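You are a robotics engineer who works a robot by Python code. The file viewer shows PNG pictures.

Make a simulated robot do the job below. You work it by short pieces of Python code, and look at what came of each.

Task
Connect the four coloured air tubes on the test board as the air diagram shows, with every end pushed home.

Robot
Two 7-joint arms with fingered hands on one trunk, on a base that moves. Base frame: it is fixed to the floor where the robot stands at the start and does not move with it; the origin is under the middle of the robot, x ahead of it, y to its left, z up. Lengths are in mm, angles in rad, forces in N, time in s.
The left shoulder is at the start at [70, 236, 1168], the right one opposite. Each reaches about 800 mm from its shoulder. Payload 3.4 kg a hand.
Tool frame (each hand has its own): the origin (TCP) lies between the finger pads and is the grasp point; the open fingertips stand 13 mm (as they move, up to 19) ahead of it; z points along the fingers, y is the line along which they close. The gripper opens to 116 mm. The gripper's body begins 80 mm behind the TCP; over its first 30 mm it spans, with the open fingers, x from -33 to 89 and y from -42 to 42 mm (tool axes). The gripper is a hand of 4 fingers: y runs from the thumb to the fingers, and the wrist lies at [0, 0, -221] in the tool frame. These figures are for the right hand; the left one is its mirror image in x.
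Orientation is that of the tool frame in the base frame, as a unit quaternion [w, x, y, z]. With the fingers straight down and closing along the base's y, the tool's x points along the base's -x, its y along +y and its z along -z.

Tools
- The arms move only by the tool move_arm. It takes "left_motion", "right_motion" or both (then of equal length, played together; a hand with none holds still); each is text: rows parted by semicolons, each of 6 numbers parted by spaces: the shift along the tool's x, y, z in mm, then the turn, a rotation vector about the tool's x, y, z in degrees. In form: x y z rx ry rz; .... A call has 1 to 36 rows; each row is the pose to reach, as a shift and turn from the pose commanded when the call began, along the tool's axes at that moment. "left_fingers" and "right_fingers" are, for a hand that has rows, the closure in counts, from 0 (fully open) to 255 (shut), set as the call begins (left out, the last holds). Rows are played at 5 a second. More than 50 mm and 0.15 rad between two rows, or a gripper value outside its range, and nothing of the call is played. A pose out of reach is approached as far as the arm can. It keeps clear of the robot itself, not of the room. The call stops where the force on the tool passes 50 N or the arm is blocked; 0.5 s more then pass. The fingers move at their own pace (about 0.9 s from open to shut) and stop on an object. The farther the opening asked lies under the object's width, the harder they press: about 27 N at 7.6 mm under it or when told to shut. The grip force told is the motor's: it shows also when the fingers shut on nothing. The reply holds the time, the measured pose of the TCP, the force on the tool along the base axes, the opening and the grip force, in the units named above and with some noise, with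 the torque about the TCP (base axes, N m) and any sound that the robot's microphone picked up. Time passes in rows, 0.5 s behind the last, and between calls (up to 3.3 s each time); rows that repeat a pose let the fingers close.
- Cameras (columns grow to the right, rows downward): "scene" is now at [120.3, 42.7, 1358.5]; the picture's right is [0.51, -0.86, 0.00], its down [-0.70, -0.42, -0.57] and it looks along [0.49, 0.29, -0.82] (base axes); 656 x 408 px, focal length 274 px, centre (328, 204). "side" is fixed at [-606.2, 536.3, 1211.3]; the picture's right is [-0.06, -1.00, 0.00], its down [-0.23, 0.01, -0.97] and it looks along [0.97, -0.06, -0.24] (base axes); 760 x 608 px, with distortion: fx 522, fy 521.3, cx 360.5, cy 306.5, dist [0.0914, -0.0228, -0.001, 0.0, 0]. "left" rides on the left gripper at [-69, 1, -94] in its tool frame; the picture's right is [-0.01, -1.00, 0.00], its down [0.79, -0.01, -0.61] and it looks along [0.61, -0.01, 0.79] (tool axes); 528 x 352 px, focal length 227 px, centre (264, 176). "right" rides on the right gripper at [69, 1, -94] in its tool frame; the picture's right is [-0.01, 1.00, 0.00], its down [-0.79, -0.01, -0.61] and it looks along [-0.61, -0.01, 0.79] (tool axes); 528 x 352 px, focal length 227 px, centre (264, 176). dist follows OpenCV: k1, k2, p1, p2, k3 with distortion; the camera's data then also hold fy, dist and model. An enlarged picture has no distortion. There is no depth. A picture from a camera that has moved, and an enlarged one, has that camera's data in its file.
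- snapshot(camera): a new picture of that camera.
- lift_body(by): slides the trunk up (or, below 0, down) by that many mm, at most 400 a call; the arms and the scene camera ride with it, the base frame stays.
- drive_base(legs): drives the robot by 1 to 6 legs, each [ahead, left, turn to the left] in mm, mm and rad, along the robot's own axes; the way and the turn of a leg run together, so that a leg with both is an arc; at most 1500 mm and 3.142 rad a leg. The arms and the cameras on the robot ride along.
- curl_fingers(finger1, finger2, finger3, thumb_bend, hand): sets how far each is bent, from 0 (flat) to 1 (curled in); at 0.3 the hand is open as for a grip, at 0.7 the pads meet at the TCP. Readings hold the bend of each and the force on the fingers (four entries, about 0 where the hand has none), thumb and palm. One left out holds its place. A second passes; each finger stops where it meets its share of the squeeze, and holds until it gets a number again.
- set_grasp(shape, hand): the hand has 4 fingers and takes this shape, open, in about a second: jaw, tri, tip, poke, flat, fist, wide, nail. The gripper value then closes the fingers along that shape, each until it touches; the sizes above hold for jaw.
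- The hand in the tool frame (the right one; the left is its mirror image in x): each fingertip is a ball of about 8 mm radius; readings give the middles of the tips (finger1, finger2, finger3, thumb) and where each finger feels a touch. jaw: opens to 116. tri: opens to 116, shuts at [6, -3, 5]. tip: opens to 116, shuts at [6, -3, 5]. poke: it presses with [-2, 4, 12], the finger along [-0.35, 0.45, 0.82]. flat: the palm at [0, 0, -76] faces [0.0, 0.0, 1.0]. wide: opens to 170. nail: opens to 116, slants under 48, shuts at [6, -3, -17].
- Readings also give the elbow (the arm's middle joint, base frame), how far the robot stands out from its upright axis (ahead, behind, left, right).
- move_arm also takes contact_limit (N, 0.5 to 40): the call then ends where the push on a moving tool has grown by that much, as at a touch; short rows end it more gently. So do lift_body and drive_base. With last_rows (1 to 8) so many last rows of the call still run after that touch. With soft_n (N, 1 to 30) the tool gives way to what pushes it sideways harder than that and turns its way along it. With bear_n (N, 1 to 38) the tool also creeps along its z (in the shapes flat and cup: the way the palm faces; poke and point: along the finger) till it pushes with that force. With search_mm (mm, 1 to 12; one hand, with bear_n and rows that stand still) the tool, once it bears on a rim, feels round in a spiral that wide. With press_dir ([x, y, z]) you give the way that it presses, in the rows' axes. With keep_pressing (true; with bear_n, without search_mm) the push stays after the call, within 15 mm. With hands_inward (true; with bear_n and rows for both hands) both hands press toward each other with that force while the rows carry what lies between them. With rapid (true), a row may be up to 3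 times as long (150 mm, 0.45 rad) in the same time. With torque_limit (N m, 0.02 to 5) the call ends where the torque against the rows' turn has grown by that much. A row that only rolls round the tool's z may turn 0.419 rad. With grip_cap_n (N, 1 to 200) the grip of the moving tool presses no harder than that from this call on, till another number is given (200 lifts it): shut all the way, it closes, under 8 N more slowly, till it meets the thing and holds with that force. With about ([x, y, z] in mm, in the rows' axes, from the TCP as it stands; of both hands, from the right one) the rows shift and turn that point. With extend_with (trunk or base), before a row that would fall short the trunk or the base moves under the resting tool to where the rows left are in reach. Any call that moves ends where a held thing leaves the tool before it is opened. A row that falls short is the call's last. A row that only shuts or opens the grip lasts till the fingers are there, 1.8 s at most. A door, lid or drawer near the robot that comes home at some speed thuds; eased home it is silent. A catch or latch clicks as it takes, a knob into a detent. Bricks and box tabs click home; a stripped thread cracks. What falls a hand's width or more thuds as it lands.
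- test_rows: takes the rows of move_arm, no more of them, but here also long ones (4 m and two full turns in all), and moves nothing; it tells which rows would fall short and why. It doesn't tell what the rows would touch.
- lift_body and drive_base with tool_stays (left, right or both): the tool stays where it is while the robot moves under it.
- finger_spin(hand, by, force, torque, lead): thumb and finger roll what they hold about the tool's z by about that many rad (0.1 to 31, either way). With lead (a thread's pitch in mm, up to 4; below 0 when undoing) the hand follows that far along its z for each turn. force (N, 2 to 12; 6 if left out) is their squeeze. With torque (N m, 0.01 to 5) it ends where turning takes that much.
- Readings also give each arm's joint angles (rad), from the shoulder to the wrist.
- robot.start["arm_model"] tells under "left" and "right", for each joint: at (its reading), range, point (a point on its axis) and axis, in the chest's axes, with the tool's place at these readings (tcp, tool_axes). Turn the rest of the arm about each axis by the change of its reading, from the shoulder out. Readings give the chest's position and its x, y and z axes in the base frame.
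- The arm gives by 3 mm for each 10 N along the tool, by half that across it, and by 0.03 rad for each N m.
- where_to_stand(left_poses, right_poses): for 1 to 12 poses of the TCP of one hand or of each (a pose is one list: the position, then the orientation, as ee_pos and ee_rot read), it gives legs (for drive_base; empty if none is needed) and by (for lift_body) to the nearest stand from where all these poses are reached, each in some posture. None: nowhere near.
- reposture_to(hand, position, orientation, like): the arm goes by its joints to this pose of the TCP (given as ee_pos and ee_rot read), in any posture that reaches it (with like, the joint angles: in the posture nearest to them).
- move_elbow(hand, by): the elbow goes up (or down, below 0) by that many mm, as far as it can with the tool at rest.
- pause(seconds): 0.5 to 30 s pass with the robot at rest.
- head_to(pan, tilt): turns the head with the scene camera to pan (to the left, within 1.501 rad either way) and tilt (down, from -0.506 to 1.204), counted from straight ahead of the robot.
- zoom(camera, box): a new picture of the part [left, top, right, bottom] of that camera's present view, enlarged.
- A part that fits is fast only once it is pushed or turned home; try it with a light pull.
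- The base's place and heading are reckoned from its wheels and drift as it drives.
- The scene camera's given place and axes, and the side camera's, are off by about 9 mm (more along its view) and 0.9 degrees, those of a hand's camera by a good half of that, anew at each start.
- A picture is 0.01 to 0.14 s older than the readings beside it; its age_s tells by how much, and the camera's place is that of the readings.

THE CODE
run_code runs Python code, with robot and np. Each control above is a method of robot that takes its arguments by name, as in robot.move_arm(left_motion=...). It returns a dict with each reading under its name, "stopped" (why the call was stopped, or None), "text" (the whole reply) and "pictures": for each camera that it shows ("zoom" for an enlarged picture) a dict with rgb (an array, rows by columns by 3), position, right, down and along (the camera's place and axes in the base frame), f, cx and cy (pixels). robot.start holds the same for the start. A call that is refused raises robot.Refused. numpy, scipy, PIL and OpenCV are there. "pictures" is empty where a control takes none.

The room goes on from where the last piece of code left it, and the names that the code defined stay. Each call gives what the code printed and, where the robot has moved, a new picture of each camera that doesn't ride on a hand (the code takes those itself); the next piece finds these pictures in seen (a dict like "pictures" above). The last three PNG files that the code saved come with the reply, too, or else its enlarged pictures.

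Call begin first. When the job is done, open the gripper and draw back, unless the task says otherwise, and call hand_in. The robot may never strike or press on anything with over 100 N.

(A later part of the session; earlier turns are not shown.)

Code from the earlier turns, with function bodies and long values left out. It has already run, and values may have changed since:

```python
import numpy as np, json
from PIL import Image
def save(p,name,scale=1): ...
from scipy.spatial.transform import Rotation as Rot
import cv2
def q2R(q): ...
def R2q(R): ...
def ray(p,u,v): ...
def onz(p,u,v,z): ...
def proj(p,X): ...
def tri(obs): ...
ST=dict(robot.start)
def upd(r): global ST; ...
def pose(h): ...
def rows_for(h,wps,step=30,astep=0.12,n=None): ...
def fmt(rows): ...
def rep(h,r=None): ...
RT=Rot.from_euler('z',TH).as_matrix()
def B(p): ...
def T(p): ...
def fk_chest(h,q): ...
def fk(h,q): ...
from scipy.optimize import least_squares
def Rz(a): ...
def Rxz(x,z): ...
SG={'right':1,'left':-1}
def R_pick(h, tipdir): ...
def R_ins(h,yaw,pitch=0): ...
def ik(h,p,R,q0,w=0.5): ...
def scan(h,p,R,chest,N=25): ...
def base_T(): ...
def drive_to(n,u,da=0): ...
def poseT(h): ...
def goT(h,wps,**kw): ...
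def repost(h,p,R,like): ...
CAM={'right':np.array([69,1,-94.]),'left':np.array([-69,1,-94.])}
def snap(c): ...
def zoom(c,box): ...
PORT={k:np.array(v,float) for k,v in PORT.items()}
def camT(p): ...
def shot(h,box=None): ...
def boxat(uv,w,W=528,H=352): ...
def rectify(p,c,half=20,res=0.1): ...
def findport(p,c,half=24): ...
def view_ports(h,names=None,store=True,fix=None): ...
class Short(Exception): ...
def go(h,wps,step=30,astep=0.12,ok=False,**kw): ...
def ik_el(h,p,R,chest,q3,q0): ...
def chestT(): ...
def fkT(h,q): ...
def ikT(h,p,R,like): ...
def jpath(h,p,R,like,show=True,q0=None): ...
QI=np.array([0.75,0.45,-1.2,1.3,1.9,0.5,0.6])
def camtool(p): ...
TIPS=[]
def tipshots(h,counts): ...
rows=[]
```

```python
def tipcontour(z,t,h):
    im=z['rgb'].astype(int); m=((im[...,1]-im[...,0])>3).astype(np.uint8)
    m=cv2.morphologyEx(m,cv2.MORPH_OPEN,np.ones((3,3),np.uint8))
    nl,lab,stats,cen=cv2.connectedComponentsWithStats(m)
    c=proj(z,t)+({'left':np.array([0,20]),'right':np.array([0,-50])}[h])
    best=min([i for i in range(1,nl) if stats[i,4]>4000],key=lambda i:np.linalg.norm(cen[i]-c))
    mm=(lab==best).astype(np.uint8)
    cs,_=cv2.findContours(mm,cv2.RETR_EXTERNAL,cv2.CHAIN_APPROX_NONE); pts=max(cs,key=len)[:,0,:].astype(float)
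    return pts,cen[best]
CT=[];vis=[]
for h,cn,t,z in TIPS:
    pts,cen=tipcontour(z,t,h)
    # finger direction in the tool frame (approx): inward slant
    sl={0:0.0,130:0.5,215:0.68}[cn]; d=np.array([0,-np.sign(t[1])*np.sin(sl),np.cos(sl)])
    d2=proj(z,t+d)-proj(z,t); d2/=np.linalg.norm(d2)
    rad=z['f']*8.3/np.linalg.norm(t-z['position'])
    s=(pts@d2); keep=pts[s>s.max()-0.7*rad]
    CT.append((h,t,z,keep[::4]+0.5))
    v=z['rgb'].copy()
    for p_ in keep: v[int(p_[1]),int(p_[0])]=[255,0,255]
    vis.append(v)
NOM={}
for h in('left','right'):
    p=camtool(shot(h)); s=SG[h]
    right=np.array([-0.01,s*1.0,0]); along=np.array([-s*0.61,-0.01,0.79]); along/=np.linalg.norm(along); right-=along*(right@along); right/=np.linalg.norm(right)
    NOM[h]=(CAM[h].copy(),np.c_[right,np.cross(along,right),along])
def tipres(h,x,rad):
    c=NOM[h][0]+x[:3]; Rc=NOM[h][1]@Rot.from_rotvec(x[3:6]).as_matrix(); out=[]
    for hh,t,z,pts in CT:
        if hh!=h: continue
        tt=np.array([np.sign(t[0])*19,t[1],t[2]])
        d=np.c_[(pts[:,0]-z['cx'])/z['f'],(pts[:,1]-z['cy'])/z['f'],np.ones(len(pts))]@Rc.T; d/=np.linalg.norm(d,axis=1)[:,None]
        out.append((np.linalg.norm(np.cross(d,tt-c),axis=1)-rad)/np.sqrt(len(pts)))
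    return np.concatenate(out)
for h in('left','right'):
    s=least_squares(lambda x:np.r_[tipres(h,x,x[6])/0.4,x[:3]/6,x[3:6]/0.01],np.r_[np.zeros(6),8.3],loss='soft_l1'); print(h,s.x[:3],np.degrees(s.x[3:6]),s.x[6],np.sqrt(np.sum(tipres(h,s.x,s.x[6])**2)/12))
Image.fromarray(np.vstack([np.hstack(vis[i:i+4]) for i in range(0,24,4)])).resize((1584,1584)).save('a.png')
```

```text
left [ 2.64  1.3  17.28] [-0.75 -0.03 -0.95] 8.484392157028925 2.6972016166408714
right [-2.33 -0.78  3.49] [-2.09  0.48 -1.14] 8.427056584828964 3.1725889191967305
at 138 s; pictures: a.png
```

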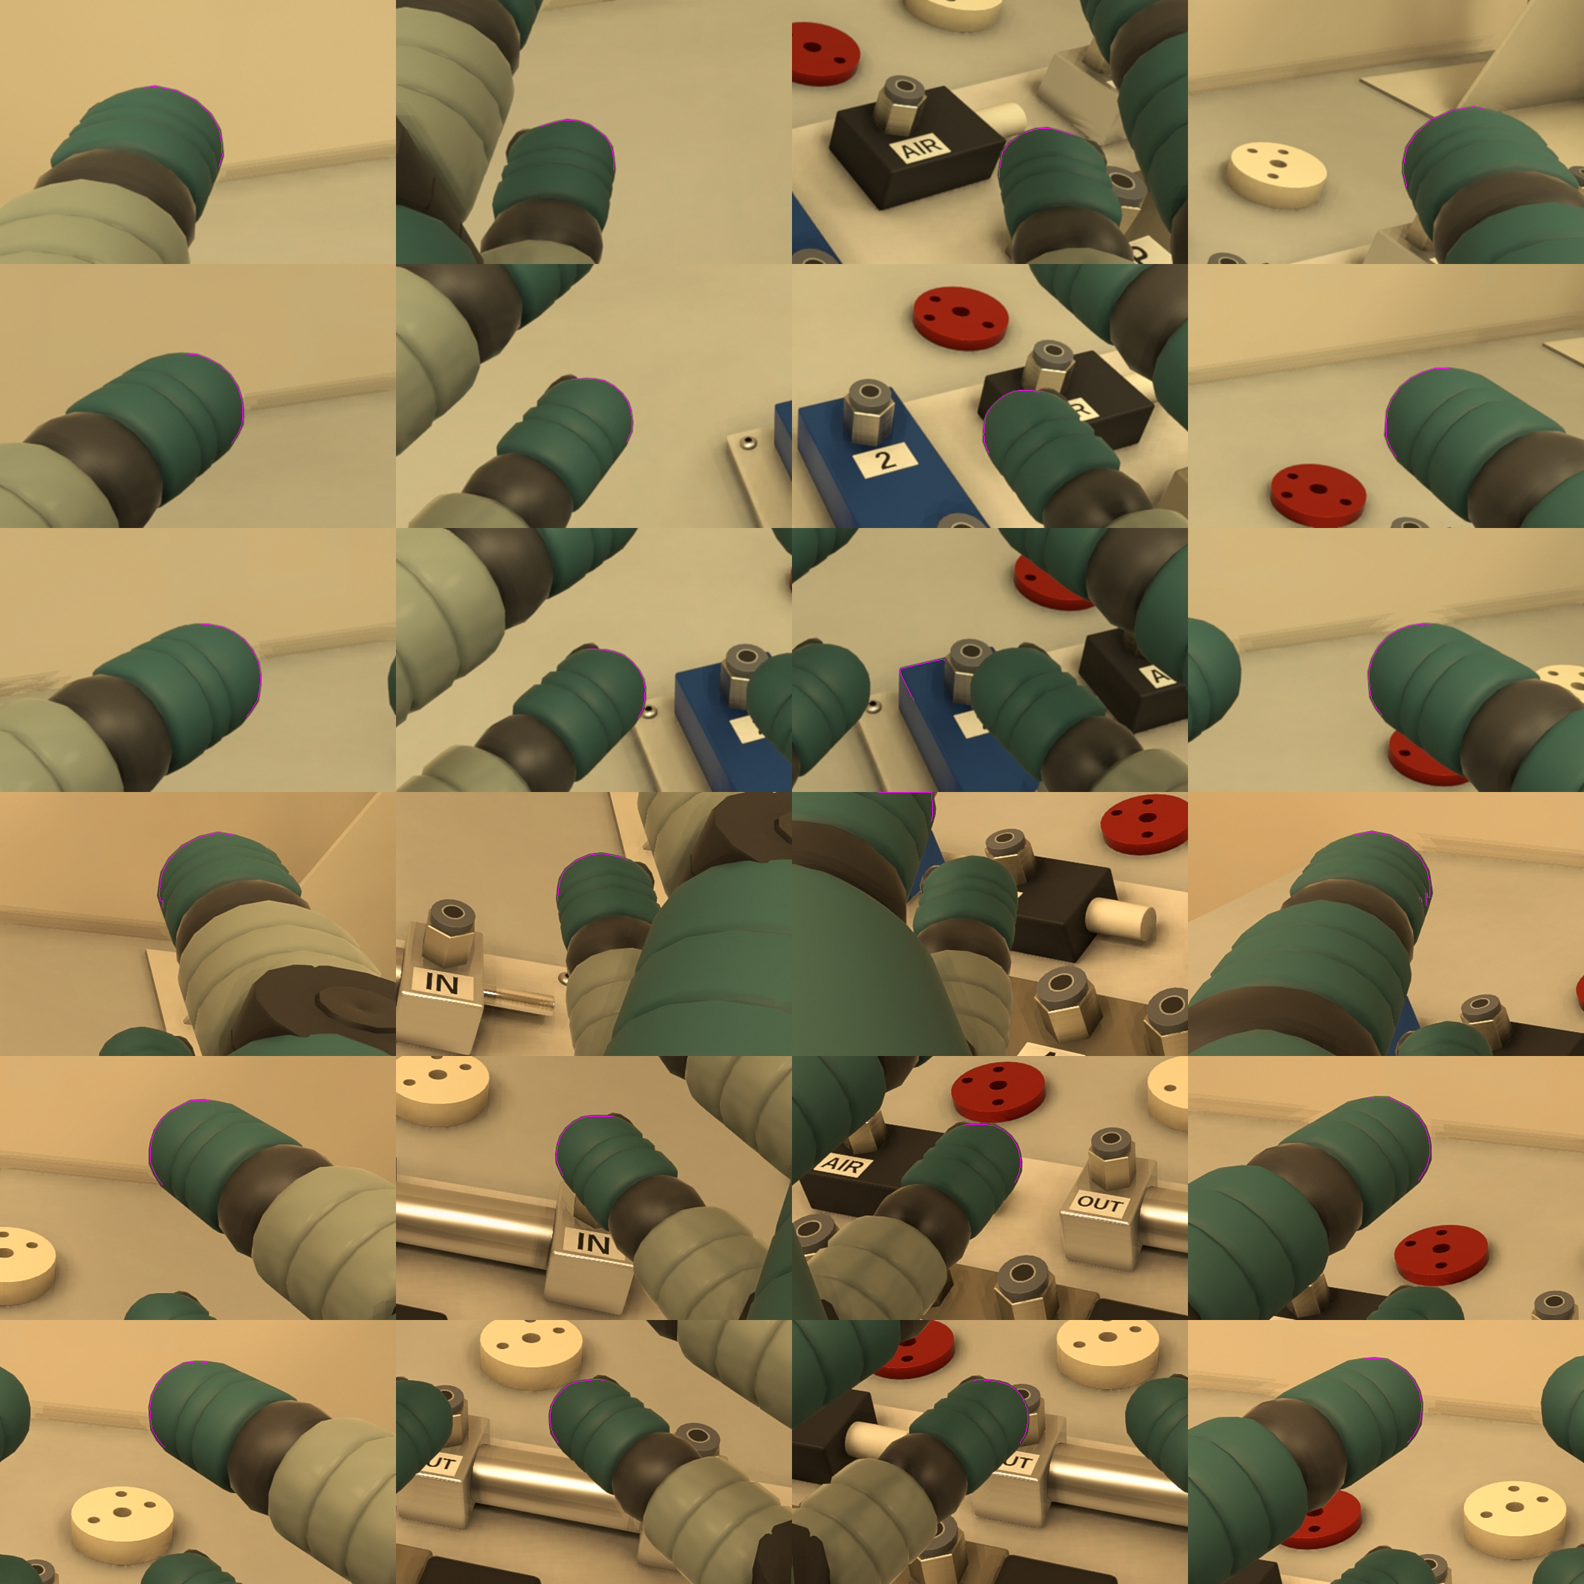

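```python
CT=[c for i,c in enumerate(CT) if i not in(10,14)]
VIEWS=[]
def view_ports(h,names=None,store=True,fix=None,quiet=False):
    p=shot(h); 
    if fix: p=fix(p)
    out={};obs={}
    for k,c in PORT.items():
        if names and k not in names: continue
        d=(c-p['position'])@p['along']
        if d<40: continue
        uv=proj(p,c)
        if not(15<uv[0]<513 and 15<uv[1]<300): continue
        z0=shot(h,boxat(uv,max(88,227*70/d)))
        z=fix(z0) if fix else z0
        s,X,uv=findport(z,c)
        if s>0.85:
            out[k]=X; obs[k]=np.array([(uv[0]-z['cx'])/z['f'],(uv[1]-z['cy'])/z['f']])
    if store and obs: VIEWS.append(dict(h=h,obs=obs,tool=z0['tool'],cam=(z0['position'],np.c_[z0['right'],z0['down'],z0['along']]),q=z0['q'],fk=fkT(h,z0['q'])[:2]))
    if not quiet: print(h,poseT(h)[0].round(),{k:list(v[:2].round(1)) for k,v in out.items()})
    return out
for h in('left','right'): upd(robot.move_arm(**{h+'_motion':';'.join(['0 0 0 0 0 0']*4),h+'_fingers':0}))
for k in PORT: PORT[k][0]-=6
goT('left',[([520,720,950],R_ins('left',-25,0))])
for p,yaw,pit in [([540,400,960],20,0),([540,420,915],20,0),([590,440,915],20,5),([600,350,915],5,0),([520,360,905],0,0),([560,500,915],35,0),([530,520,950],30,-10),([520,440,930],40,0),([500,330,930],10,0)]:
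    goT('right',[(p,R_ins('right',yaw,pit))]); view_ports('right')
goT('right',[([520,290,930],R_ins('right',10,0))])
for p,yaw,pit in [([530,620,950],-20,0),([530,560,915],-20,0),([590,530,920],-20,0),([510,570,915],0,0),([560,500,960],-30,-10),([520,490,925],-15,0),([510,450,915],-10,0),([500,560,930],-40,0),([540,640,925],-35,0)]:
    goT('left',[(p,R_ins('left',yaw,pit))]); view_ports('left')
for v in VIEWS:
    t,R=v['tool']; c,Rc=v['cam']; print(v['h'],R.T@(c-t),np.degrees(Rot.from_matrix(NOM[v['h']][1].T@R.T@Rc).as_rotvec()),'fk',v['fk'][0]-t)
save(shot('left'),'l.png',1)
```

```text
right [539. 400. 960.] {'2': [632.9, 581.9], 'AIR': [632.7, 495.2], 'P': [559.6, 460.8], 'A': [560.1, 419.9], 'B': [560.5, 379.0], 'OUT': [635.1, 374.6]}
right [540. 418. 916.] {'2': [635.9, 583.0], 'AIR': [635.5, 495.5], 'P': [562.4, 461.1], 'A': [562.9, 419.6], 'B': [563.4, 378.0], 'OUT': [638.6, 373.8]}
right [590. 443. 915.] {'2': [635.1, 581.3], 'AIR': [635.0, 494.1], 'P': [560.8, 458.9]}
right [601. 348. 913.] {'OUT': [635.5, 374.2]}
right [521. 361. 906.] {'2': [637.8, 583.9], 'A': [564.9, 420.3], 'B': [565.3, 378.7], 'OUT': [640.1, 374.1], 'IN': [641.3, 271.5]}
right [561. 498. 916.] {'1': [562.1, 581.2], '2': [633.0, 581.9], 'AIR': [632.6, 495.5], 'P': [559.6, 460.0]}
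right [528. 518. 949.] {'1': [565.1, 579.7], '2': [636.6, 580.4], 'AIR': [635.6, 493.5], 'OUT': [637.6, 371.7]}
right [518. 442. 931.] {'1': [564.1, 582.1], '2': [634.8, 582.6], 'AIR': [634.3, 495.8], 'P': [561.9, 461.7], 'A': [562.2, 420.6]}
right [502. 330. 926.] {'1': [565.3, 581.7], 'AIR': [635.1, 494.9], 'A': [563.3, 421.3], 'B': [563.5, 380.3], 'OUT': [637.5, 374.7], 'IN': [638.0, 273.4]}
left [528. 620. 952.] {'1': [547.5, 583.3], '2': [617.1, 583.7], 'AIR': [615.1, 501.5]}
left [532. 561. 913.] {'1': [547.7, 583.4], '2': [618.4, 583.8], 'AIR': [615.6, 500.1], 'P': [543.6, 462.4], 'OUT': [615.1, 383.0]}
left [591. 527. 920.] {'2': [620.0, 583.6], 'AIR': [618.4, 498.5], 'OUT': [618.4, 380.2], 'IN': [617.7, 284.6]}
left [511. 571. 914.] {'1': [547.5, 576.5], '2': [617.0, 577.0], 'AIR': [614.2, 493.6]}
left [555. 499. 958.] {'AIR': [616.7, 503.3], 'P': [544.0, 467.0], 'A': [544.0, 427.5], 'OUT': [616.8, 385.8]}
left [522. 492. 928.] {'AIR': [616.9, 497.8], 'P': [544.7, 461.4], 'A': [544.5, 421.4], 'OUT': [616.7, 379.4]}
left [510. 450. 915.] {'AIR': [618.5, 495.8], 'P': [546.3, 460.3], 'A': [545.8, 419.8], 'B': [545.2, 379.7], 'OUT': [617.5, 376.5], 'IN': [615.4, 279.7]}
left [500. 561. 931.] {'1': [550.4, 588.0], '2': [621.1, 588.3], 'AIR': [618.7, 504.6], 'P': [546.4, 467.0], 'A': [546.2, 427.5], 'B': [546.0, 388.2], 'OUT': [618.7, 386.5]}
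left [541. 637. 923.] {'1': [549.7, 586.5], '2': [619.9, 586.6], 'AIR': [617.8, 504.8], 'P': [545.4, 466.6], 'OUT': [617.5, 388.6]}
right [ 70.5   -0.24 -95.58] [ 0.28  0.23 -0.05] fk [-2.03 -0.93  1.85]
right [ 70.2   -0.64 -95.62] [ 0.34  0.33 -0.08] fk [-2.05 -1.55  0.87]
right [ 71.05   1.46 -94.34] [ 0.24  0.13 -0.08] fk [-1.63 -1.08  2.33]
right [ 69.07  -0.46 -95.17] [ 0.35  0.21 -0.16] fk [-2.19 -1.12  1.52]
right [ 70.13   0.9  -94.45] [ 0.35  0.19 -0.11] fk [-2.09 -2.25  0.55]
right [ 67.71  -1.14 -96.44] [0.33 0.45 0.03] fk [-2.82 -2.55  0.11]
right [ 69.4    0.3  -93.81] [0.19 0.34 0.03] fk [-2.31 -1.26  0.81]
right [ 70.15   0.06 -92.7 ] [ 0.16  0.25 -0.02] fk [-0.81 -0.91  1.42]
right [ 70.29   0.51 -94.79] [0.25 0.35 0.11] fk [-1.23 -2.31  3.73]
left [-68.37  -0.3  -94.39] [ 0.32 -0.42  0.05] fk [-2.31 -1.2   3.69]
left [-68.3    1.43 -94.52] [ 0.22 -0.33  0.04] fk [-0.38 -0.66  0.32]
left [-71.     0.31 -94.08] [ 0.28 -0.45  0.1 ] fk [-2.46 -1.71  1.45]
left [-69.12  -0.67 -94.88] [ 0.27 -0.18 -0.02] fk [-3.18 -1.99  1.28]
left [-70.92   2.52 -93.64] [ 0.32 -0.18  0.05] fk [-0.31 -1.78  2.65]
left [-68.83   0.8  -94.38] [ 0.31 -0.35  0.07] fk [-2.33 -1.    0.7 ]
left [-69.7    2.03 -93.75] [ 0.31 -0.18  0.2 ] fk [-1.88 -0.6   1.96]
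left [-68.25   2.3  -94.22] [ 0.35 -0.14  0.01] fk [ 0.13 -1.37  1.06]
left [-68.83   1.7  -94.24] [ 0.32 -0.16  0.17] fk [-1.59  0.77  0.71]
at 168 s; pictures: scene, side, l.png
```

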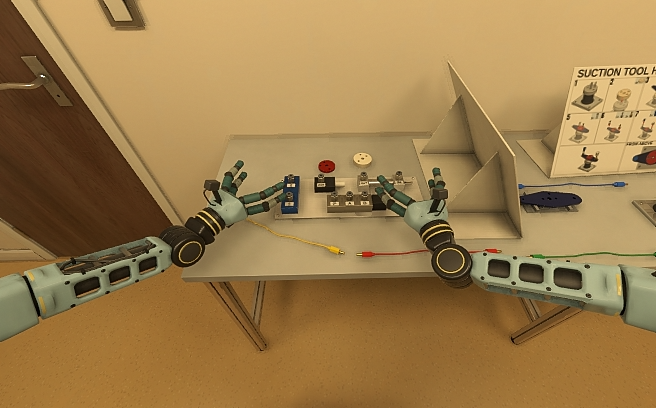

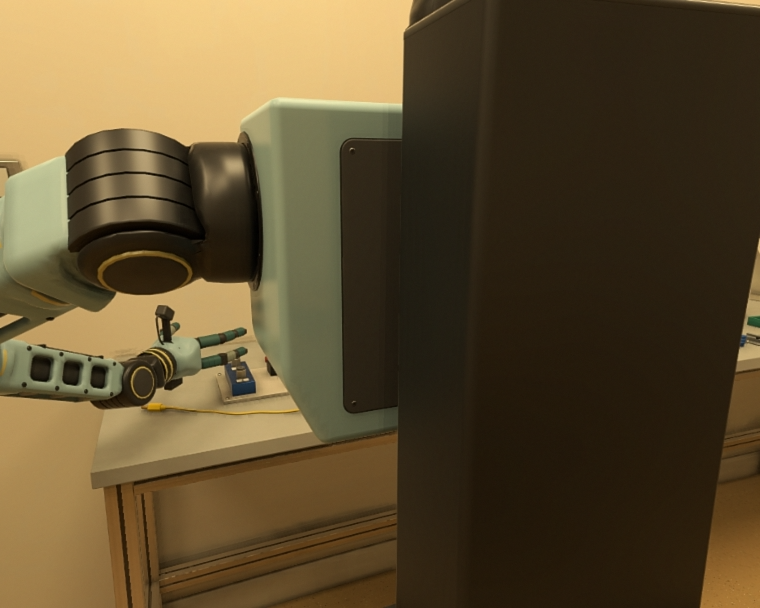

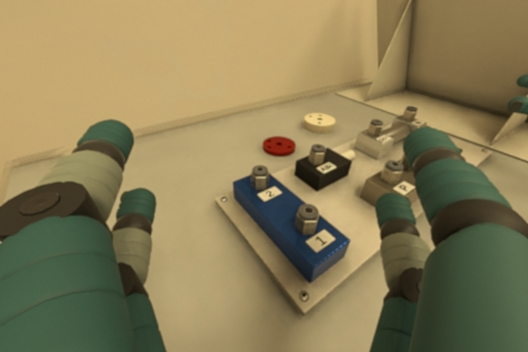

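```python
names=list(PORT)
def toolfrom(v,src):
    h=v['h']
    if src=='tool': return v['tool']
    if src=='fk': return v['fk']
    if src=='cam':
        c,Rc=v['cam']; R=v['tool'][1]; return c-R@np.array([SG[h]*69.4,0.6,-94.4]),R
def BA(src,tips=True):
    def unpack(x):
        return {'left':x[0:6],'right':x[6:12]},x[12],x[13:37].reshape(8,3),x[37:].reshape(-1,6)
    def f(x,parts=False):
        ex,rad,P,dv=unpack(x); out=[];im=[]
        for v,d in zip(VIEWS,dv):
            h=v['h']; t,R=toolfrom(v,src); t=t+d[:3]; R=R@Rot.from_rotvec(d[3:]).as_matrix()
            c=t+R@(NOM[h][0]+ex[h][:3]); Rc=R@NOM[h][1]@Rot.from_rotvec(ex[h][3:]).as_matrix()
            for k,o in v['obs'].items():
                X=Rc.T@(P[names.index(k)]-c); im.append((X[:2]/X[2]-o)*X[2])
        im=np.concatenate(im)
        if parts: return im
        out=[im/0.1,dv[:,:3].ravel()/1.0,dv[:,3:].ravel()/0.002]
        for h in ex:
            out+=[ex[h][:3]/10,ex[h][3:]/0.02]
            if tips: out.append(tipres(h,ex[h],rad)/0.5)
        out.append([(rad-8.3)/0.5])
        return np.concatenate(out)
    x0=np.r_[2.6,1.3,17,0,0,0,-2,0,3,-0.03,0,0,8.4,np.array([PORT[k] for k in names]).ravel(),np.zeros(6*len(VIEWS))]
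    s=least_squares(f,x0,x_scale='jac'); ex,rad,P,dv=unpack(s.x)
    print(src,tips,'cost',round(s.cost,1),'im rms',f(s.x,True).std().round(3),'dv',dv[:,:3].std(0),np.degrees(dv[:,3:].std(0)),'rad',round(rad,2))
    for h in ex: print('  ',h,ex[h][:3],np.degrees(ex[h][3:]),'tiprms',np.sqrt(np.sum(tipres(h,ex[h],rad)**2)/11).round(2))
    return ex,P,dv
for src in('tool','fk','cam'):
    ex,P,dv=BA(src)
    print(P.round(1).tolist())
ex_,P_,dv_=BA('tool',False);print(P_.round(1).tolist())
```

```text
tool True cost 31.2 im rms 0.022 dv [0.63 0.53 0.65] [0.06 0.05 0.03] rad 7.68
   left [ 3.74  2.25 13.92] [ 0.45  0.16 -0.61] tiprms 0.36
   right [-4.45 -1.11 -1.81] [0.18 0.32 0.13] tiprms 0.59
[[561.6, 578.4, 853.6], [631.6, 578.9, 853.6], [632.2, 493.9, 852.4], [557.4, 458.3, 856.5], [557.8, 418.4, 856.4], [558.0, 378.4, 856.3], [633.2, 373.9, 856.2], [633.9, 273.8, 856.1]]
fk True cost 28.2 im rms 0.019 dv [0.49 0.43 0.64] [0.06 0.04 0.04] rad 7.71
   left [ 3.74  2.22 13.91] [ 0.46  0.18 -0.7 ] tiprms 0.37
   right [-4.51 -1.07 -1.59] [0.17 0.33 0.03] tiprms 0.59
[[560.3, 577.3, 854.7], [630.6, 577.9, 854.7], [631.2, 492.6, 853.6], [556.2, 457.0, 857.6], [556.5, 416.9, 857.5], [556.8, 376.8, 857.4], [632.1, 372.3, 857.4], [633.0, 271.8, 857.2]]
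cam True cost 32.8 im rms 0.02 dv [0.7  0.7  0.48] [0.06 0.05 0.03] rad 7.74
   left [ 3.83  2.46 13.8 ] [ 0.55  0.29 -0.64] tiprms 0.38
   right [-4.64 -1.43 -1.29] [0.17 0.48 0.06] tiprms 0.61
[[561.8, 578.5, 853.7], [631.7, 578.9, 853.6], [632.2, 494.0, 852.7], [557.5, 458.6, 856.8], [557.7, 418.7, 856.8], [558.0, 378.7, 856.8], [633.0, 374.1, 856.8], [633.6, 274.1, 856.9]]
tool False cost 19.4 im rms 0.022 dv [0.59 0.5  0.63] [0.06 0.05 0.03] rad 8.3
   left [ 6.19  2.5  13.42] [ 0.46  0.17 -0.55] tiprms 1.94
   right [-7.2  -1.87 -1.94] [0.23 0.35 0.17] tiprms 2.05
[[561.3, 578.8, 851.3], [631.3, 579.3, 851.2], [631.8, 494.3, 850.0], [557.0, 458.9, 854.1], [557.3, 418.9, 854.0], [557.6, 379.0, 853.9], [632.6, 374.4, 853.8], [633.2, 274.5, 853.7]]
at 168 s; pictures: none, as the robot has not moved
```

```python
EX,P,dv=BA('tool')
for k,p_ in zip(names,P): PORT[k]=p_.copy()
PORT0={k:v.copy() for k,v in PORT.items()}
CC={h:(NOM[h][0]+EX[h][:3],NOM[h][1]@Rot.from_rotvec(EX[h][3:]).as_matrix()) for h in EX}
def fix(p,tool=None):
    h=p['hand']; t,R=tool or p['tool']; q=dict(p); q['position']=t+R@CC[h][0]; Rc=R@CC[h][1]
    q['right'],q['down'],q['along']=Rc.T; return q
def intool(p): return fix(p,(np.zeros(3),np.eye(3)))
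GP={h:np.array([-SG[h]*19.,0,4.3]) for h in SG}
def tcp_for(h,g,R): return np.array(g,float)-R@GP[h]
def grip(h):
    t,R=poseT(h); return t+R@GP[h]
def ik_q3(h,p,R,q3,q0):
    def f(q):
        pp,RR,_=fkT(h,q); return np.r_[pp-p,200*Rot.from_matrix(RR@R.T).as_rotvec(),100*(q[2]-q3)]
    s=least_squares(f,q0); assert np.linalg.norm(s.fun)<2,(h,p,s.x,s.fun); return s.x
def viapath(h,g0,q0,g1,q1,ss):
    out=[]
    for s in ss:
        q=q0+(q1-q0)*s; g=np.array(g0)+(np.array(g1)-np.array(g0))*s
        def f(x):
            qq=q.copy(); qq[[0,1,3]]=x; pp,RR,_=fkT(h,qq); return pp+RR@GP[h]-g
        x=least_squares(f,q[[0,1,3]]).x; q[[0,1,3]]=x; pp,RR,pts=fkT(h,q); out.append((pp,RR,q,pts))
    return out
QPk=np.array([1.45,0.5,-1.65,1.5,1.5,-1.4,1.0]); QIn=np.array([0.8,0.5,-1.35,1.4,1.9,0.5,0.7])
def plan_turn(uc,n0=470,n1=560,z0=900,z1=950,sep0=262,sep1=175,yaw=28,ss=(0,0.2,0.4,0.6,0.8,1),show=True):
    PL={}
    for h in('left','right'):
        s=-SG[h]; g0=[n0,uc+s*sep0/2,z0]; g1=[n1,uc+s*sep1/2,z1]
        R0=R_pick(h,[0,s,0]); R1=R_ins(h,-s*yaw)
        q0=ik_q3(h,tcp_for(h,g0,R0),R0,-1.65,QPk); q1=ik_q3(h,tcp_for(h,g1,R1),R1,-1.4,QIn)
        PL[h]=viapath(h,g0,q0,g1,q1,ss)
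        if show:
            for pp,RR,q,pts in PL[h]: print(h,(pp+RR@GP[h]).round(),'tipdir',-SG[h]*RR[:,0],'z',RR[:,2],'cam',(pp+RR@[SG[h]*89,0,-90]).round(),'wr',pts[5].round(),'el',pts[3].round(),q)
    return PL
PL=plan_turn(500)
```

```text
tool True cost 31.2 im rms 0.022 dv [0.63 0.53 0.65] [0.06 0.05 0.03] rad 7.68
   left [ 3.74  2.25 13.92] [ 0.45  0.16 -0.61] tiprms 0.36
   right [-4.45 -1.11 -1.81] [0.18 0.32 0.13] tiprms 0.59
left [470. 631. 900.] tipdir [-0.  1.  0.] z [-0. -0. -1.] cam [470. 523. 994.] wr [ 470.  612. 1126.] el [ 252.  821. 1163.] [ 1.51  0.53 -1.65  1.39  1.54 -1.45  0.86]
left [488. 622. 910.] tipdir [-0.04  0.92 -0.38] z [ 0.18 -0.37 -0.91] cam [ 475.  557. 1037.] wr [ 448.  688. 1123.] el [ 214.  881. 1157.] [ 1.46  0.78 -1.6   1.57  1.65 -1.07  0.81]
left [506. 614. 920.] tipdir [-0.07  0.74 -0.67] z [ 0.37 -0.6  -0.7 ] cam [ 479.  591. 1059.] wr [ 423.  736. 1092.] el [ 180.  913. 1141.] [ 1.35  0.95 -1.55  1.67  1.76 -0.68  0.77]
left [524. 605. 930.] tipdir [-0.08  0.5  -0.86] z [ 0.56 -0.69 -0.45] cam [ 479.  616. 1066.] wr [ 398.  751. 1048.] el [ 158.  925. 1121.] [ 1.19  1.02 -1.5   1.72  1.87 -0.3   0.72]
left [542. 596. 940.] tipdir [-0.05  0.25 -0.97] z [ 0.74 -0.64 -0.21] cam [ 478.  630. 1064.] wr [ 377.  737. 1005.] el [ 151.  921. 1096.] [ 1.03  0.99 -1.45  1.75  1.98  0.09  0.68]
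left [560. 588. 950.] tipdir [-0. -0. -1.] z [ 0.88 -0.47  0.  ] cam [ 477.  632. 1058.] wr [361. 694. 969.] el [ 158.  900. 1063.] [ 0.9   0.88 -1.4   1.74  2.08  0.47  0.63]
right [470. 369. 900.] tipdir [ 0. -1. -0.] z [-0. -0. -1.] cam [470. 477. 994.] wr [ 470.  388. 1126.] el [ 269.  161. 1161.] [ 1.51  0.38 -1.65  1.31  1.54 -1.46  0.94]
right [488. 378. 910.] tipdir [-0.   -0.91 -0.42] z [ 0.14  0.42 -0.9 ] cam [ 476.  437. 1040.] wr [ 457.  301. 1121.] el [ 238.   91. 1154.] [ 1.46  0.66 -1.6   1.51  1.68 -1.05  0.84]
right [506. 386. 920.] tipdir [-0.03 -0.69 -0.72] z [ 0.31  0.68 -0.66] cam [ 479.  397. 1060.] wr [ 435.  247. 1084.] el [ 206.   52. 1133.] [ 1.33  0.83 -1.55  1.61  1.82 -0.65  0.73]
right [524. 395. 930.] tipdir [-0.03 -0.44 -0.9 ] z [ 0.52  0.76 -0.39] cam [ 479.  371. 1064.] wr [ 408.  232. 1036.] el [ 184.   38. 1108.] [ 1.17  0.9  -1.5   1.68  1.97 -0.25  0.62]
right [542. 404. 940.] tipdir [-0.02 -0.2  -0.98] z [ 0.71  0.68 -0.16] cam [ 477.  362. 1060.] wr [381. 254. 994.] el [ 176.   45. 1079.] [ 1.01  0.87 -1.45  1.72  2.11  0.15  0.51]
right [560. 412. 950.] tipdir [-0. -0. -1.] z [0.88 0.47 0.  ] cam [ 477.  368. 1058.] wr [361. 307. 969.] el [ 182.   72. 1046.] [ 0.9   0.74 -1.4   1.72  2.25  0.55  0.41]
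at 168 s; pictures: none, as the robot has not moved
```

```python
PL=plan_turn(560,n0=460,z0=930,z1=965,sep0=280,sep1=220,show=False)
for h in SG: upd(robot.move_arm(**{h+'_motion':';'.join(['0 0 0 0 0 0']*4),h+'_fingers':180}))
def do_turn(PL,order,check=None):
    for i in order:
        for h in('left','right'):
            pp,RR,q,pts=PL[h][i]; r=repost(h,pp,RR,q)
            if r['stopped']: raise Short(r['stopped'])
        if check: check(i)
pics=[]
do_turn(PL,[5,4,3,2,1,0],lambda i:pics.append(shot('scene')['rgb']))
Image.fromarray(np.vstack([np.hstack(pics[0:2]),np.hstack(pics[2:4]),np.hstack(pics[4:6])])).save('a.png')
```

```text
left [556.3  670.98 984.  ] [0.88, 1.084, -1.333, 1.756, 1.77, 0.365, 1.014] elbow [ 122.32  934.53 1091.2 ] None
right [556.49 448.31 984.8 ] [0.895, 0.644, -1.361, 1.726, 2.393, 0.59, 0.227] elbow [ 191.06   92.63 1039.  ] None
left [539.1  673.65 978.3 ] [1.162, 1.194, -1.534, 1.819, 1.868, 0.04, 0.867] elbow [ 117.83  952.66 1129.1 ] None
right [536.98 445.42 977.3 ] [1.009, 0.792, -1.421, 1.724, 2.251, 0.175, 0.37] elbow [ 187.97   59.7  1069.7 ] None
left [519.41 672.82 967.9 ] [1.208, 1.203, -1.443, 1.827, 1.649, -0.372, 0.962] elbow [ 116.51  952.77 1138.4 ] None
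right [518.38 440.46 969.6 ] [1.152, 0.829, -1.447, 1.677, 1.997, -0.253, 0.614] elbow [ 193.97   55.16 1100.4 ] None
left [499.74 675.34 959.3 ] [1.328, 1.133, -1.45, 1.789, 1.611, -0.771, 0.897] elbow [ 138.6   943.07 1152.9 ] None
right [498.82 441.05 961.9 ] [1.372, 0.756, -1.55, 1.595, 1.913, -0.66, 0.714] elbow [ 218.57   71.64 1138.8 ] None
left [480.33 677.36 947.5 ] [1.513, 0.983, -1.566, 1.7, 1.604, -1.141, 0.836] elbow [ 175.15  919.81 1165.1 ] None
right [479.34 441.2  949.  ] [1.501, 0.565, -1.569, 1.485, 1.737, -1.094, 0.876] elbow [ 251.05  115.   1162.5 ] None
left [461.25 680.74 933.3 ] [1.532, 0.747, -1.587, 1.532, 1.539, -1.522, 0.782] elbow [ 224.04  871.18 1169.2 ] None
right [461.95 438.37 933.9 ] [1.546, 0.262, -1.599, 1.281, 1.559, -1.527, 1.021] elbow [ 273.6  192.3 1172.4] None
at 187 s; pictures: scene, side, a.png
```

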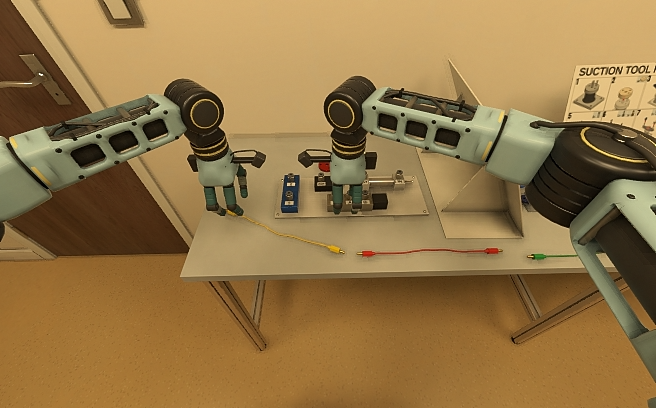

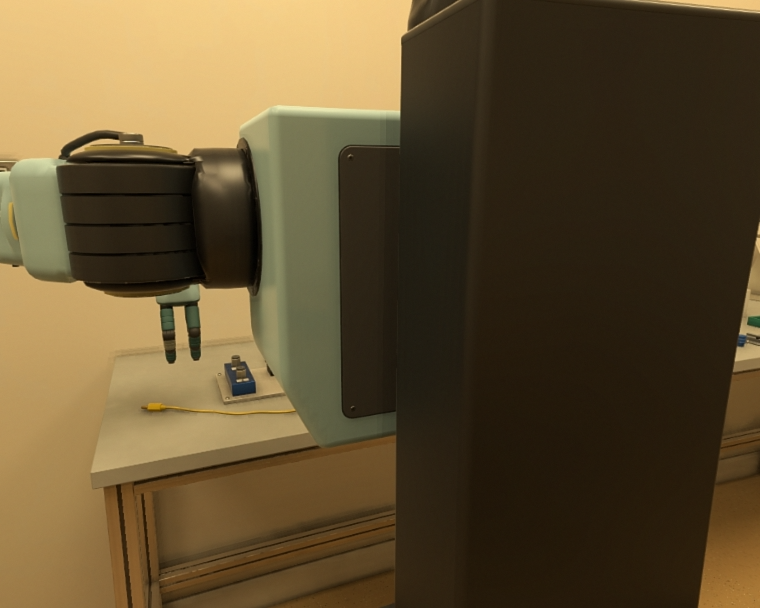

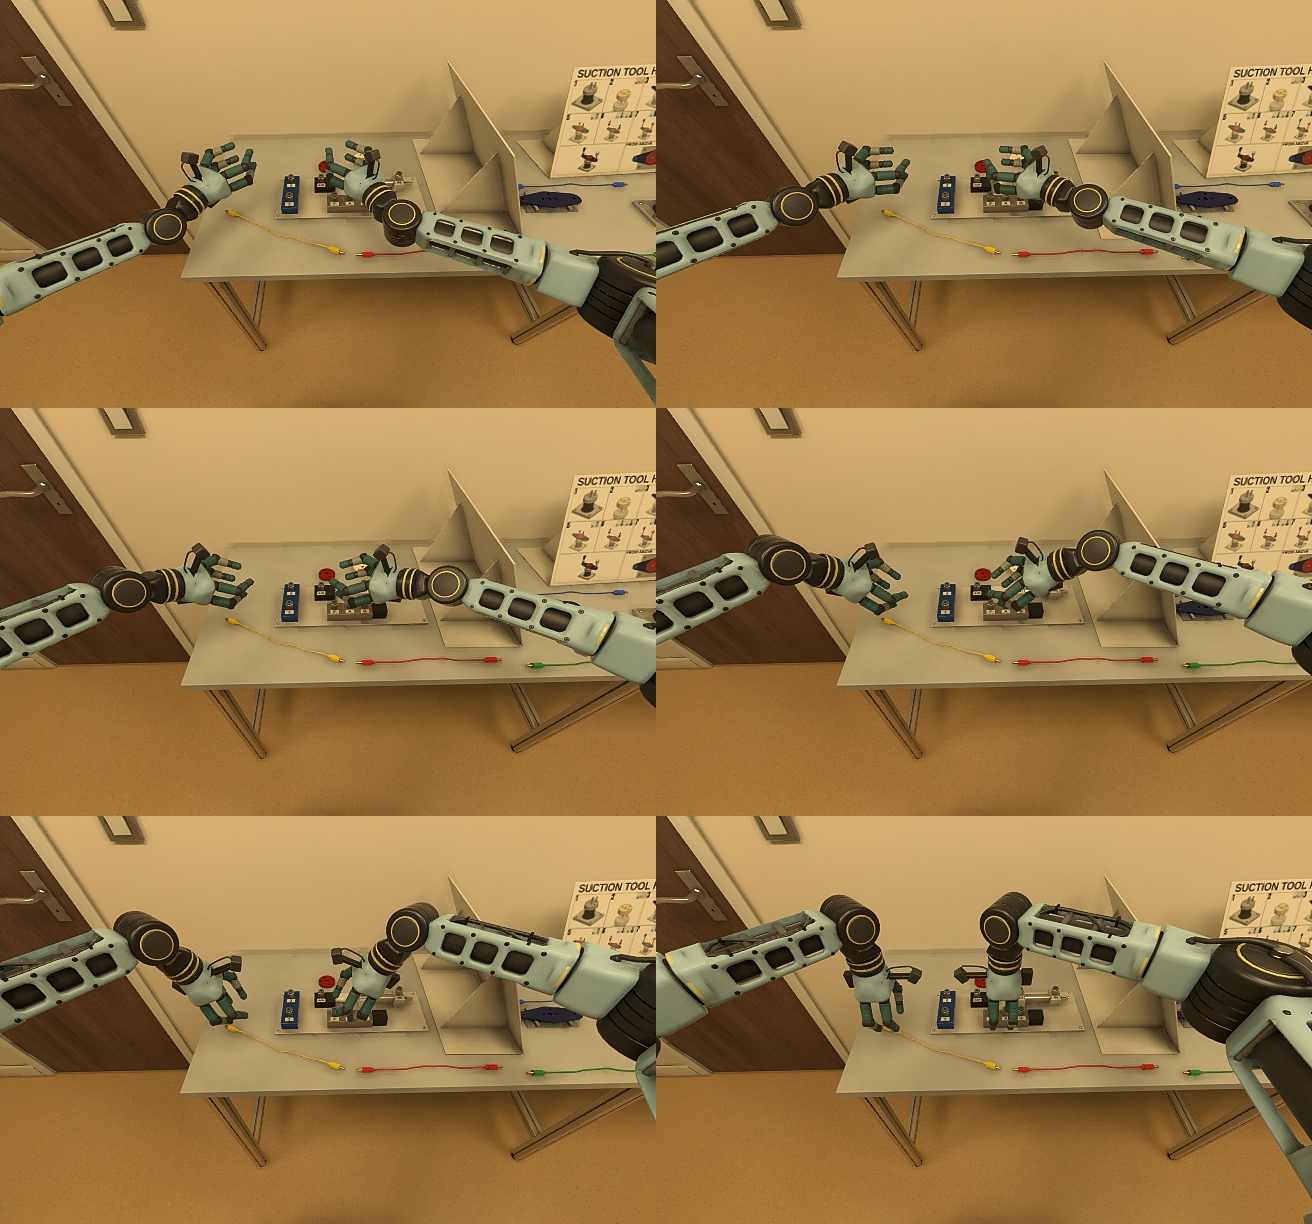

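```python
def tdir(a): return Rz(a)@np.array([1.,0,0])   # a in degrees from +n toward +u
def gogrip(h,g,R,**kw): return goT(h,[(tcp_for(h,g,R),R)],**kw)
from PIL import ImageDraw
def look(h,c,mm=70):
    p=fix(shot(h)); d=(np.array(c)-p['position'])@p['along']
    return fix(shot(h,boxat(proj(p,c),max(88,227*mm*1.5/d))))
def topview(z,c,half=40,res=0.1):
    im=Image.fromarray(rectify(z,c,half,res)); d=ImageDraw.Draw(im); N=im.width
    for k in range(-half,half+1,10):
        x=(half+k)/res; d.line([(x,0),(x,8)],fill=(0,0,0)); d.line([(0,x),(8,x)],fill=(0,0,0))
    return np.array(im)
def frompix(c,x,y,half=40,res=0.1): return np.array([c[0]+half-y*res,c[1]+half-x*res,c[2]])
aL,aR=70,-110
cL=np.array([532,725,809.]); cR=np.array([420,462,809.])
gogrip('left',cL+[0,0,80],R_pick('left',tdir(aL))); gogrip('right',cR+[0,0,80],R_pick('right',tdir(aR)))
zL=look('left',cL); zR=look('right',cR)
Image.fromarray(np.hstack([topview(zL,cL),topview(zR,cR)])).save('a.png')
rep('left');rep('right')
```

```text
left pos [280.1, 833.6, 892.8] F [-0.5, 0.0, -0.3] w 33.7 gf 0.0 q [1.468, 0.578, -1.592, 1.108, 1.52, -1.463, 0.183] stop None
right pos [258.9, 587.5, 895.2] F [0.3, 0.7, -0.6] w 33.3 gf 0.1 q [1.475, 0.185, -1.628, 1.337, 1.491, -1.48, 1.52] stop None
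at 189 s; pictures: scene, side, a.png
```

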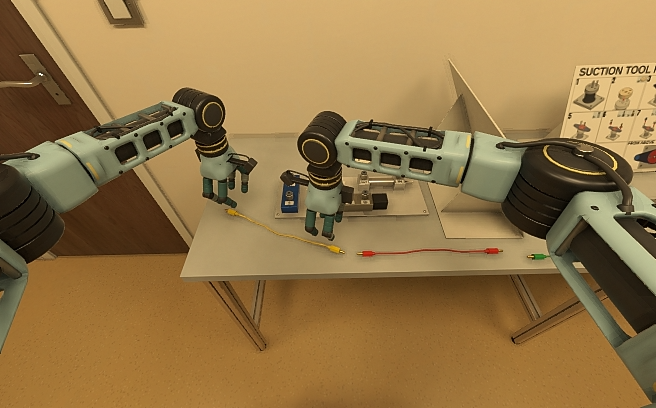

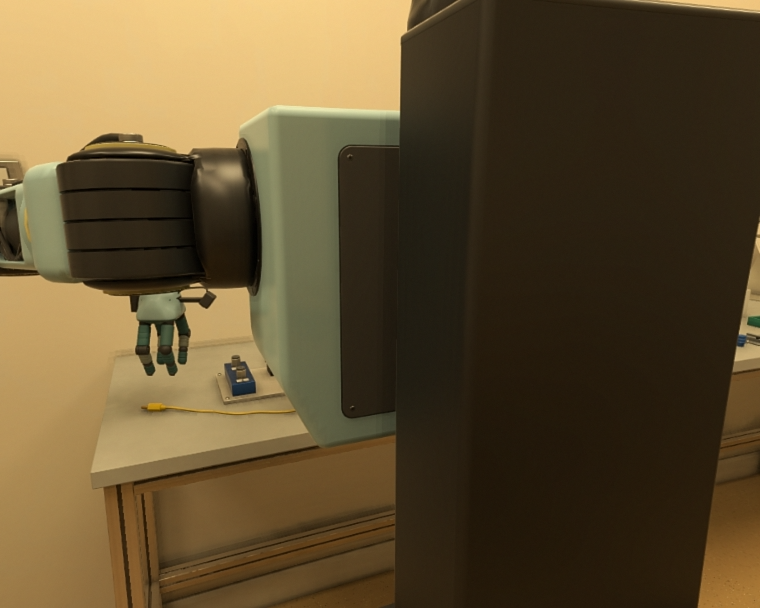

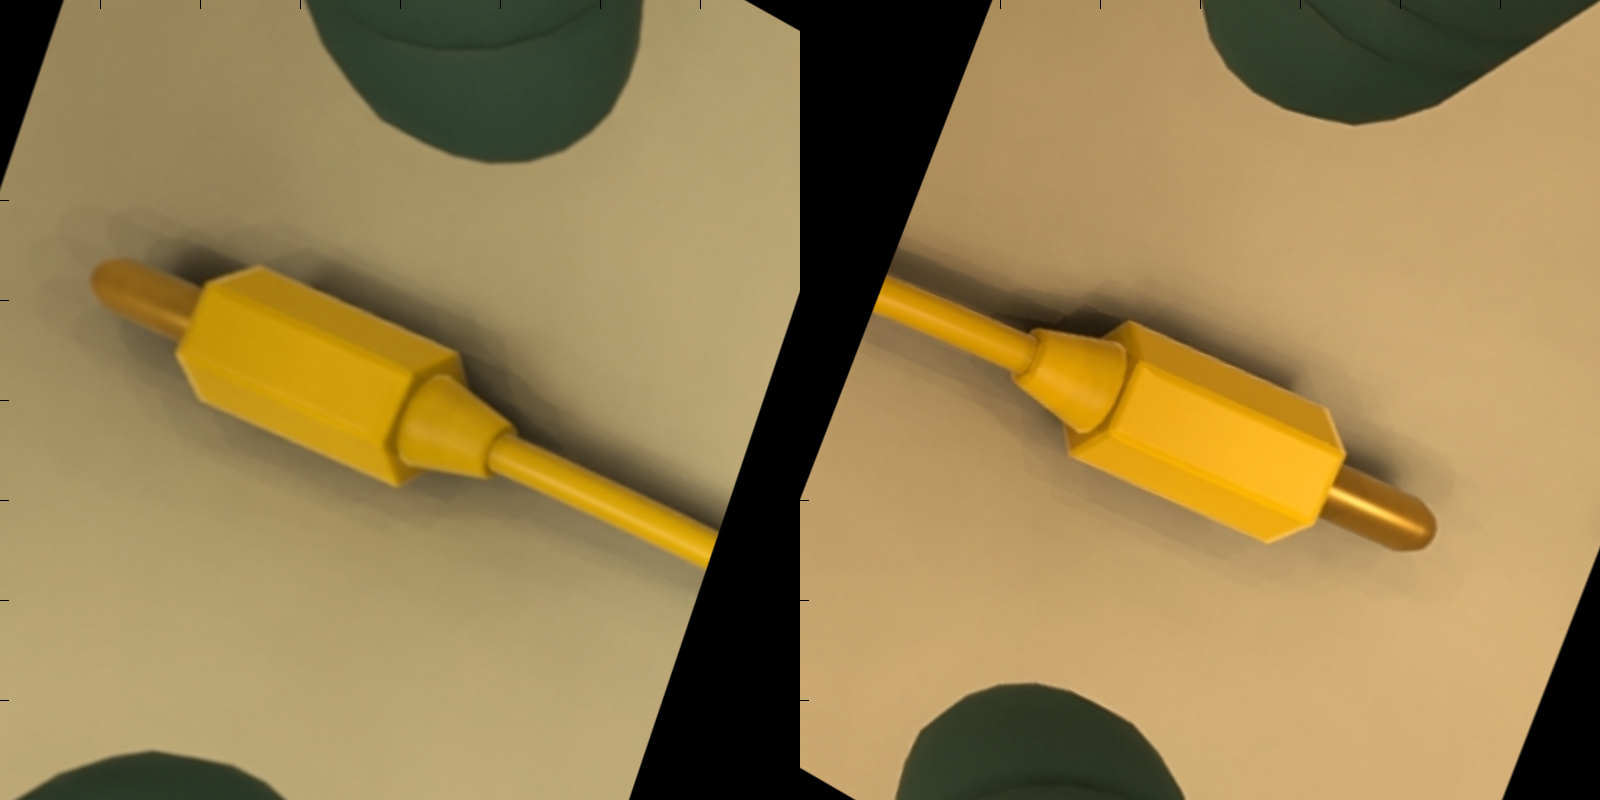

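```python
ZA=806.5
def plug_from(z,c,pix,zz=None,off=0):
    # pix: front1, rear1, rear2, front2 in the top view
    zz=zz or ZA
    P=np.array([onz(z,*proj(z,frompix(c,x-off,y)),zz) for x,y in pix])
    f=(P[0]+P[3])/2; r=(P[1]+P[2])/2; d=f-r
    print('centre',(f+r)/2,'len',np.linalg.norm(d).round(2),'wid',np.linalg.norm(P[0]-P[3]).round(2),np.linalg.norm(P[1]-P[2]).round(2),'ang',np.degrees(np.arctan2(d[1],d[0])).round(1))
    return (f+r)/2,np.degrees(np.arctan2(d[1],d[0]))
cL,aL=plug_from(zL,cL,[(262,266),(460,353),(398,486),(200,401)])
cR,aR=plug_from(zR,cR,[(1329,408),(1130,321),(1069,455),(1268,543)],off=800)
def hold(h,n=3,**kw): return upd(robot.move_arm(**{h+'_motion':';'.join(['0 0 0 0 0 0']*n)},**kw))
def rel(h,dT,n=None,step=10,still=0,**kw):
    R=poseT(h)[1]; d=R.T@np.array(dT,float); n=n or max(1,int(np.ceil(np.linalg.norm(d)/step)))
    rows=[np.r_[d*(i+1)/n,0,0,0] for i in range(n)]; rows+=[rows[-1]]*still
    return upd(robot.move_arm(**{h+'_motion':fmt(rows)},**kw))
BACK=1.5
for h,c,a in(('left',cL,aL),('right',cR,aR)):
    g=c-BACK*tdir(a); g[2]=808+20
    gogrip(h,g,R_pick(h,tdir(a))); gogrip(h,g-[0,0,8],R_pick(h,tdir(a)))
    print(h,grip(h),g)
zL=look('left',cL); zR=look('right',cR)
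Image.fromarray(np.hstack([topview(zL,cL),topview(zR,cR)])).save('a.png')
```

```text
centre [534.85 733.33 806.5 ] len 21.92 wid 15.08 14.9 ang 66.5
centre [416.39 461.   806.5 ] len 22.04 wid 15.02 14.93 ang -113.7
left [534.96 732.31 818.99] [534.25 731.95 828.  ]
right [417.07 461.79 818.4 ] [417.   462.37 828.  ]
at 193 s; pictures: scene, side, a.png
```

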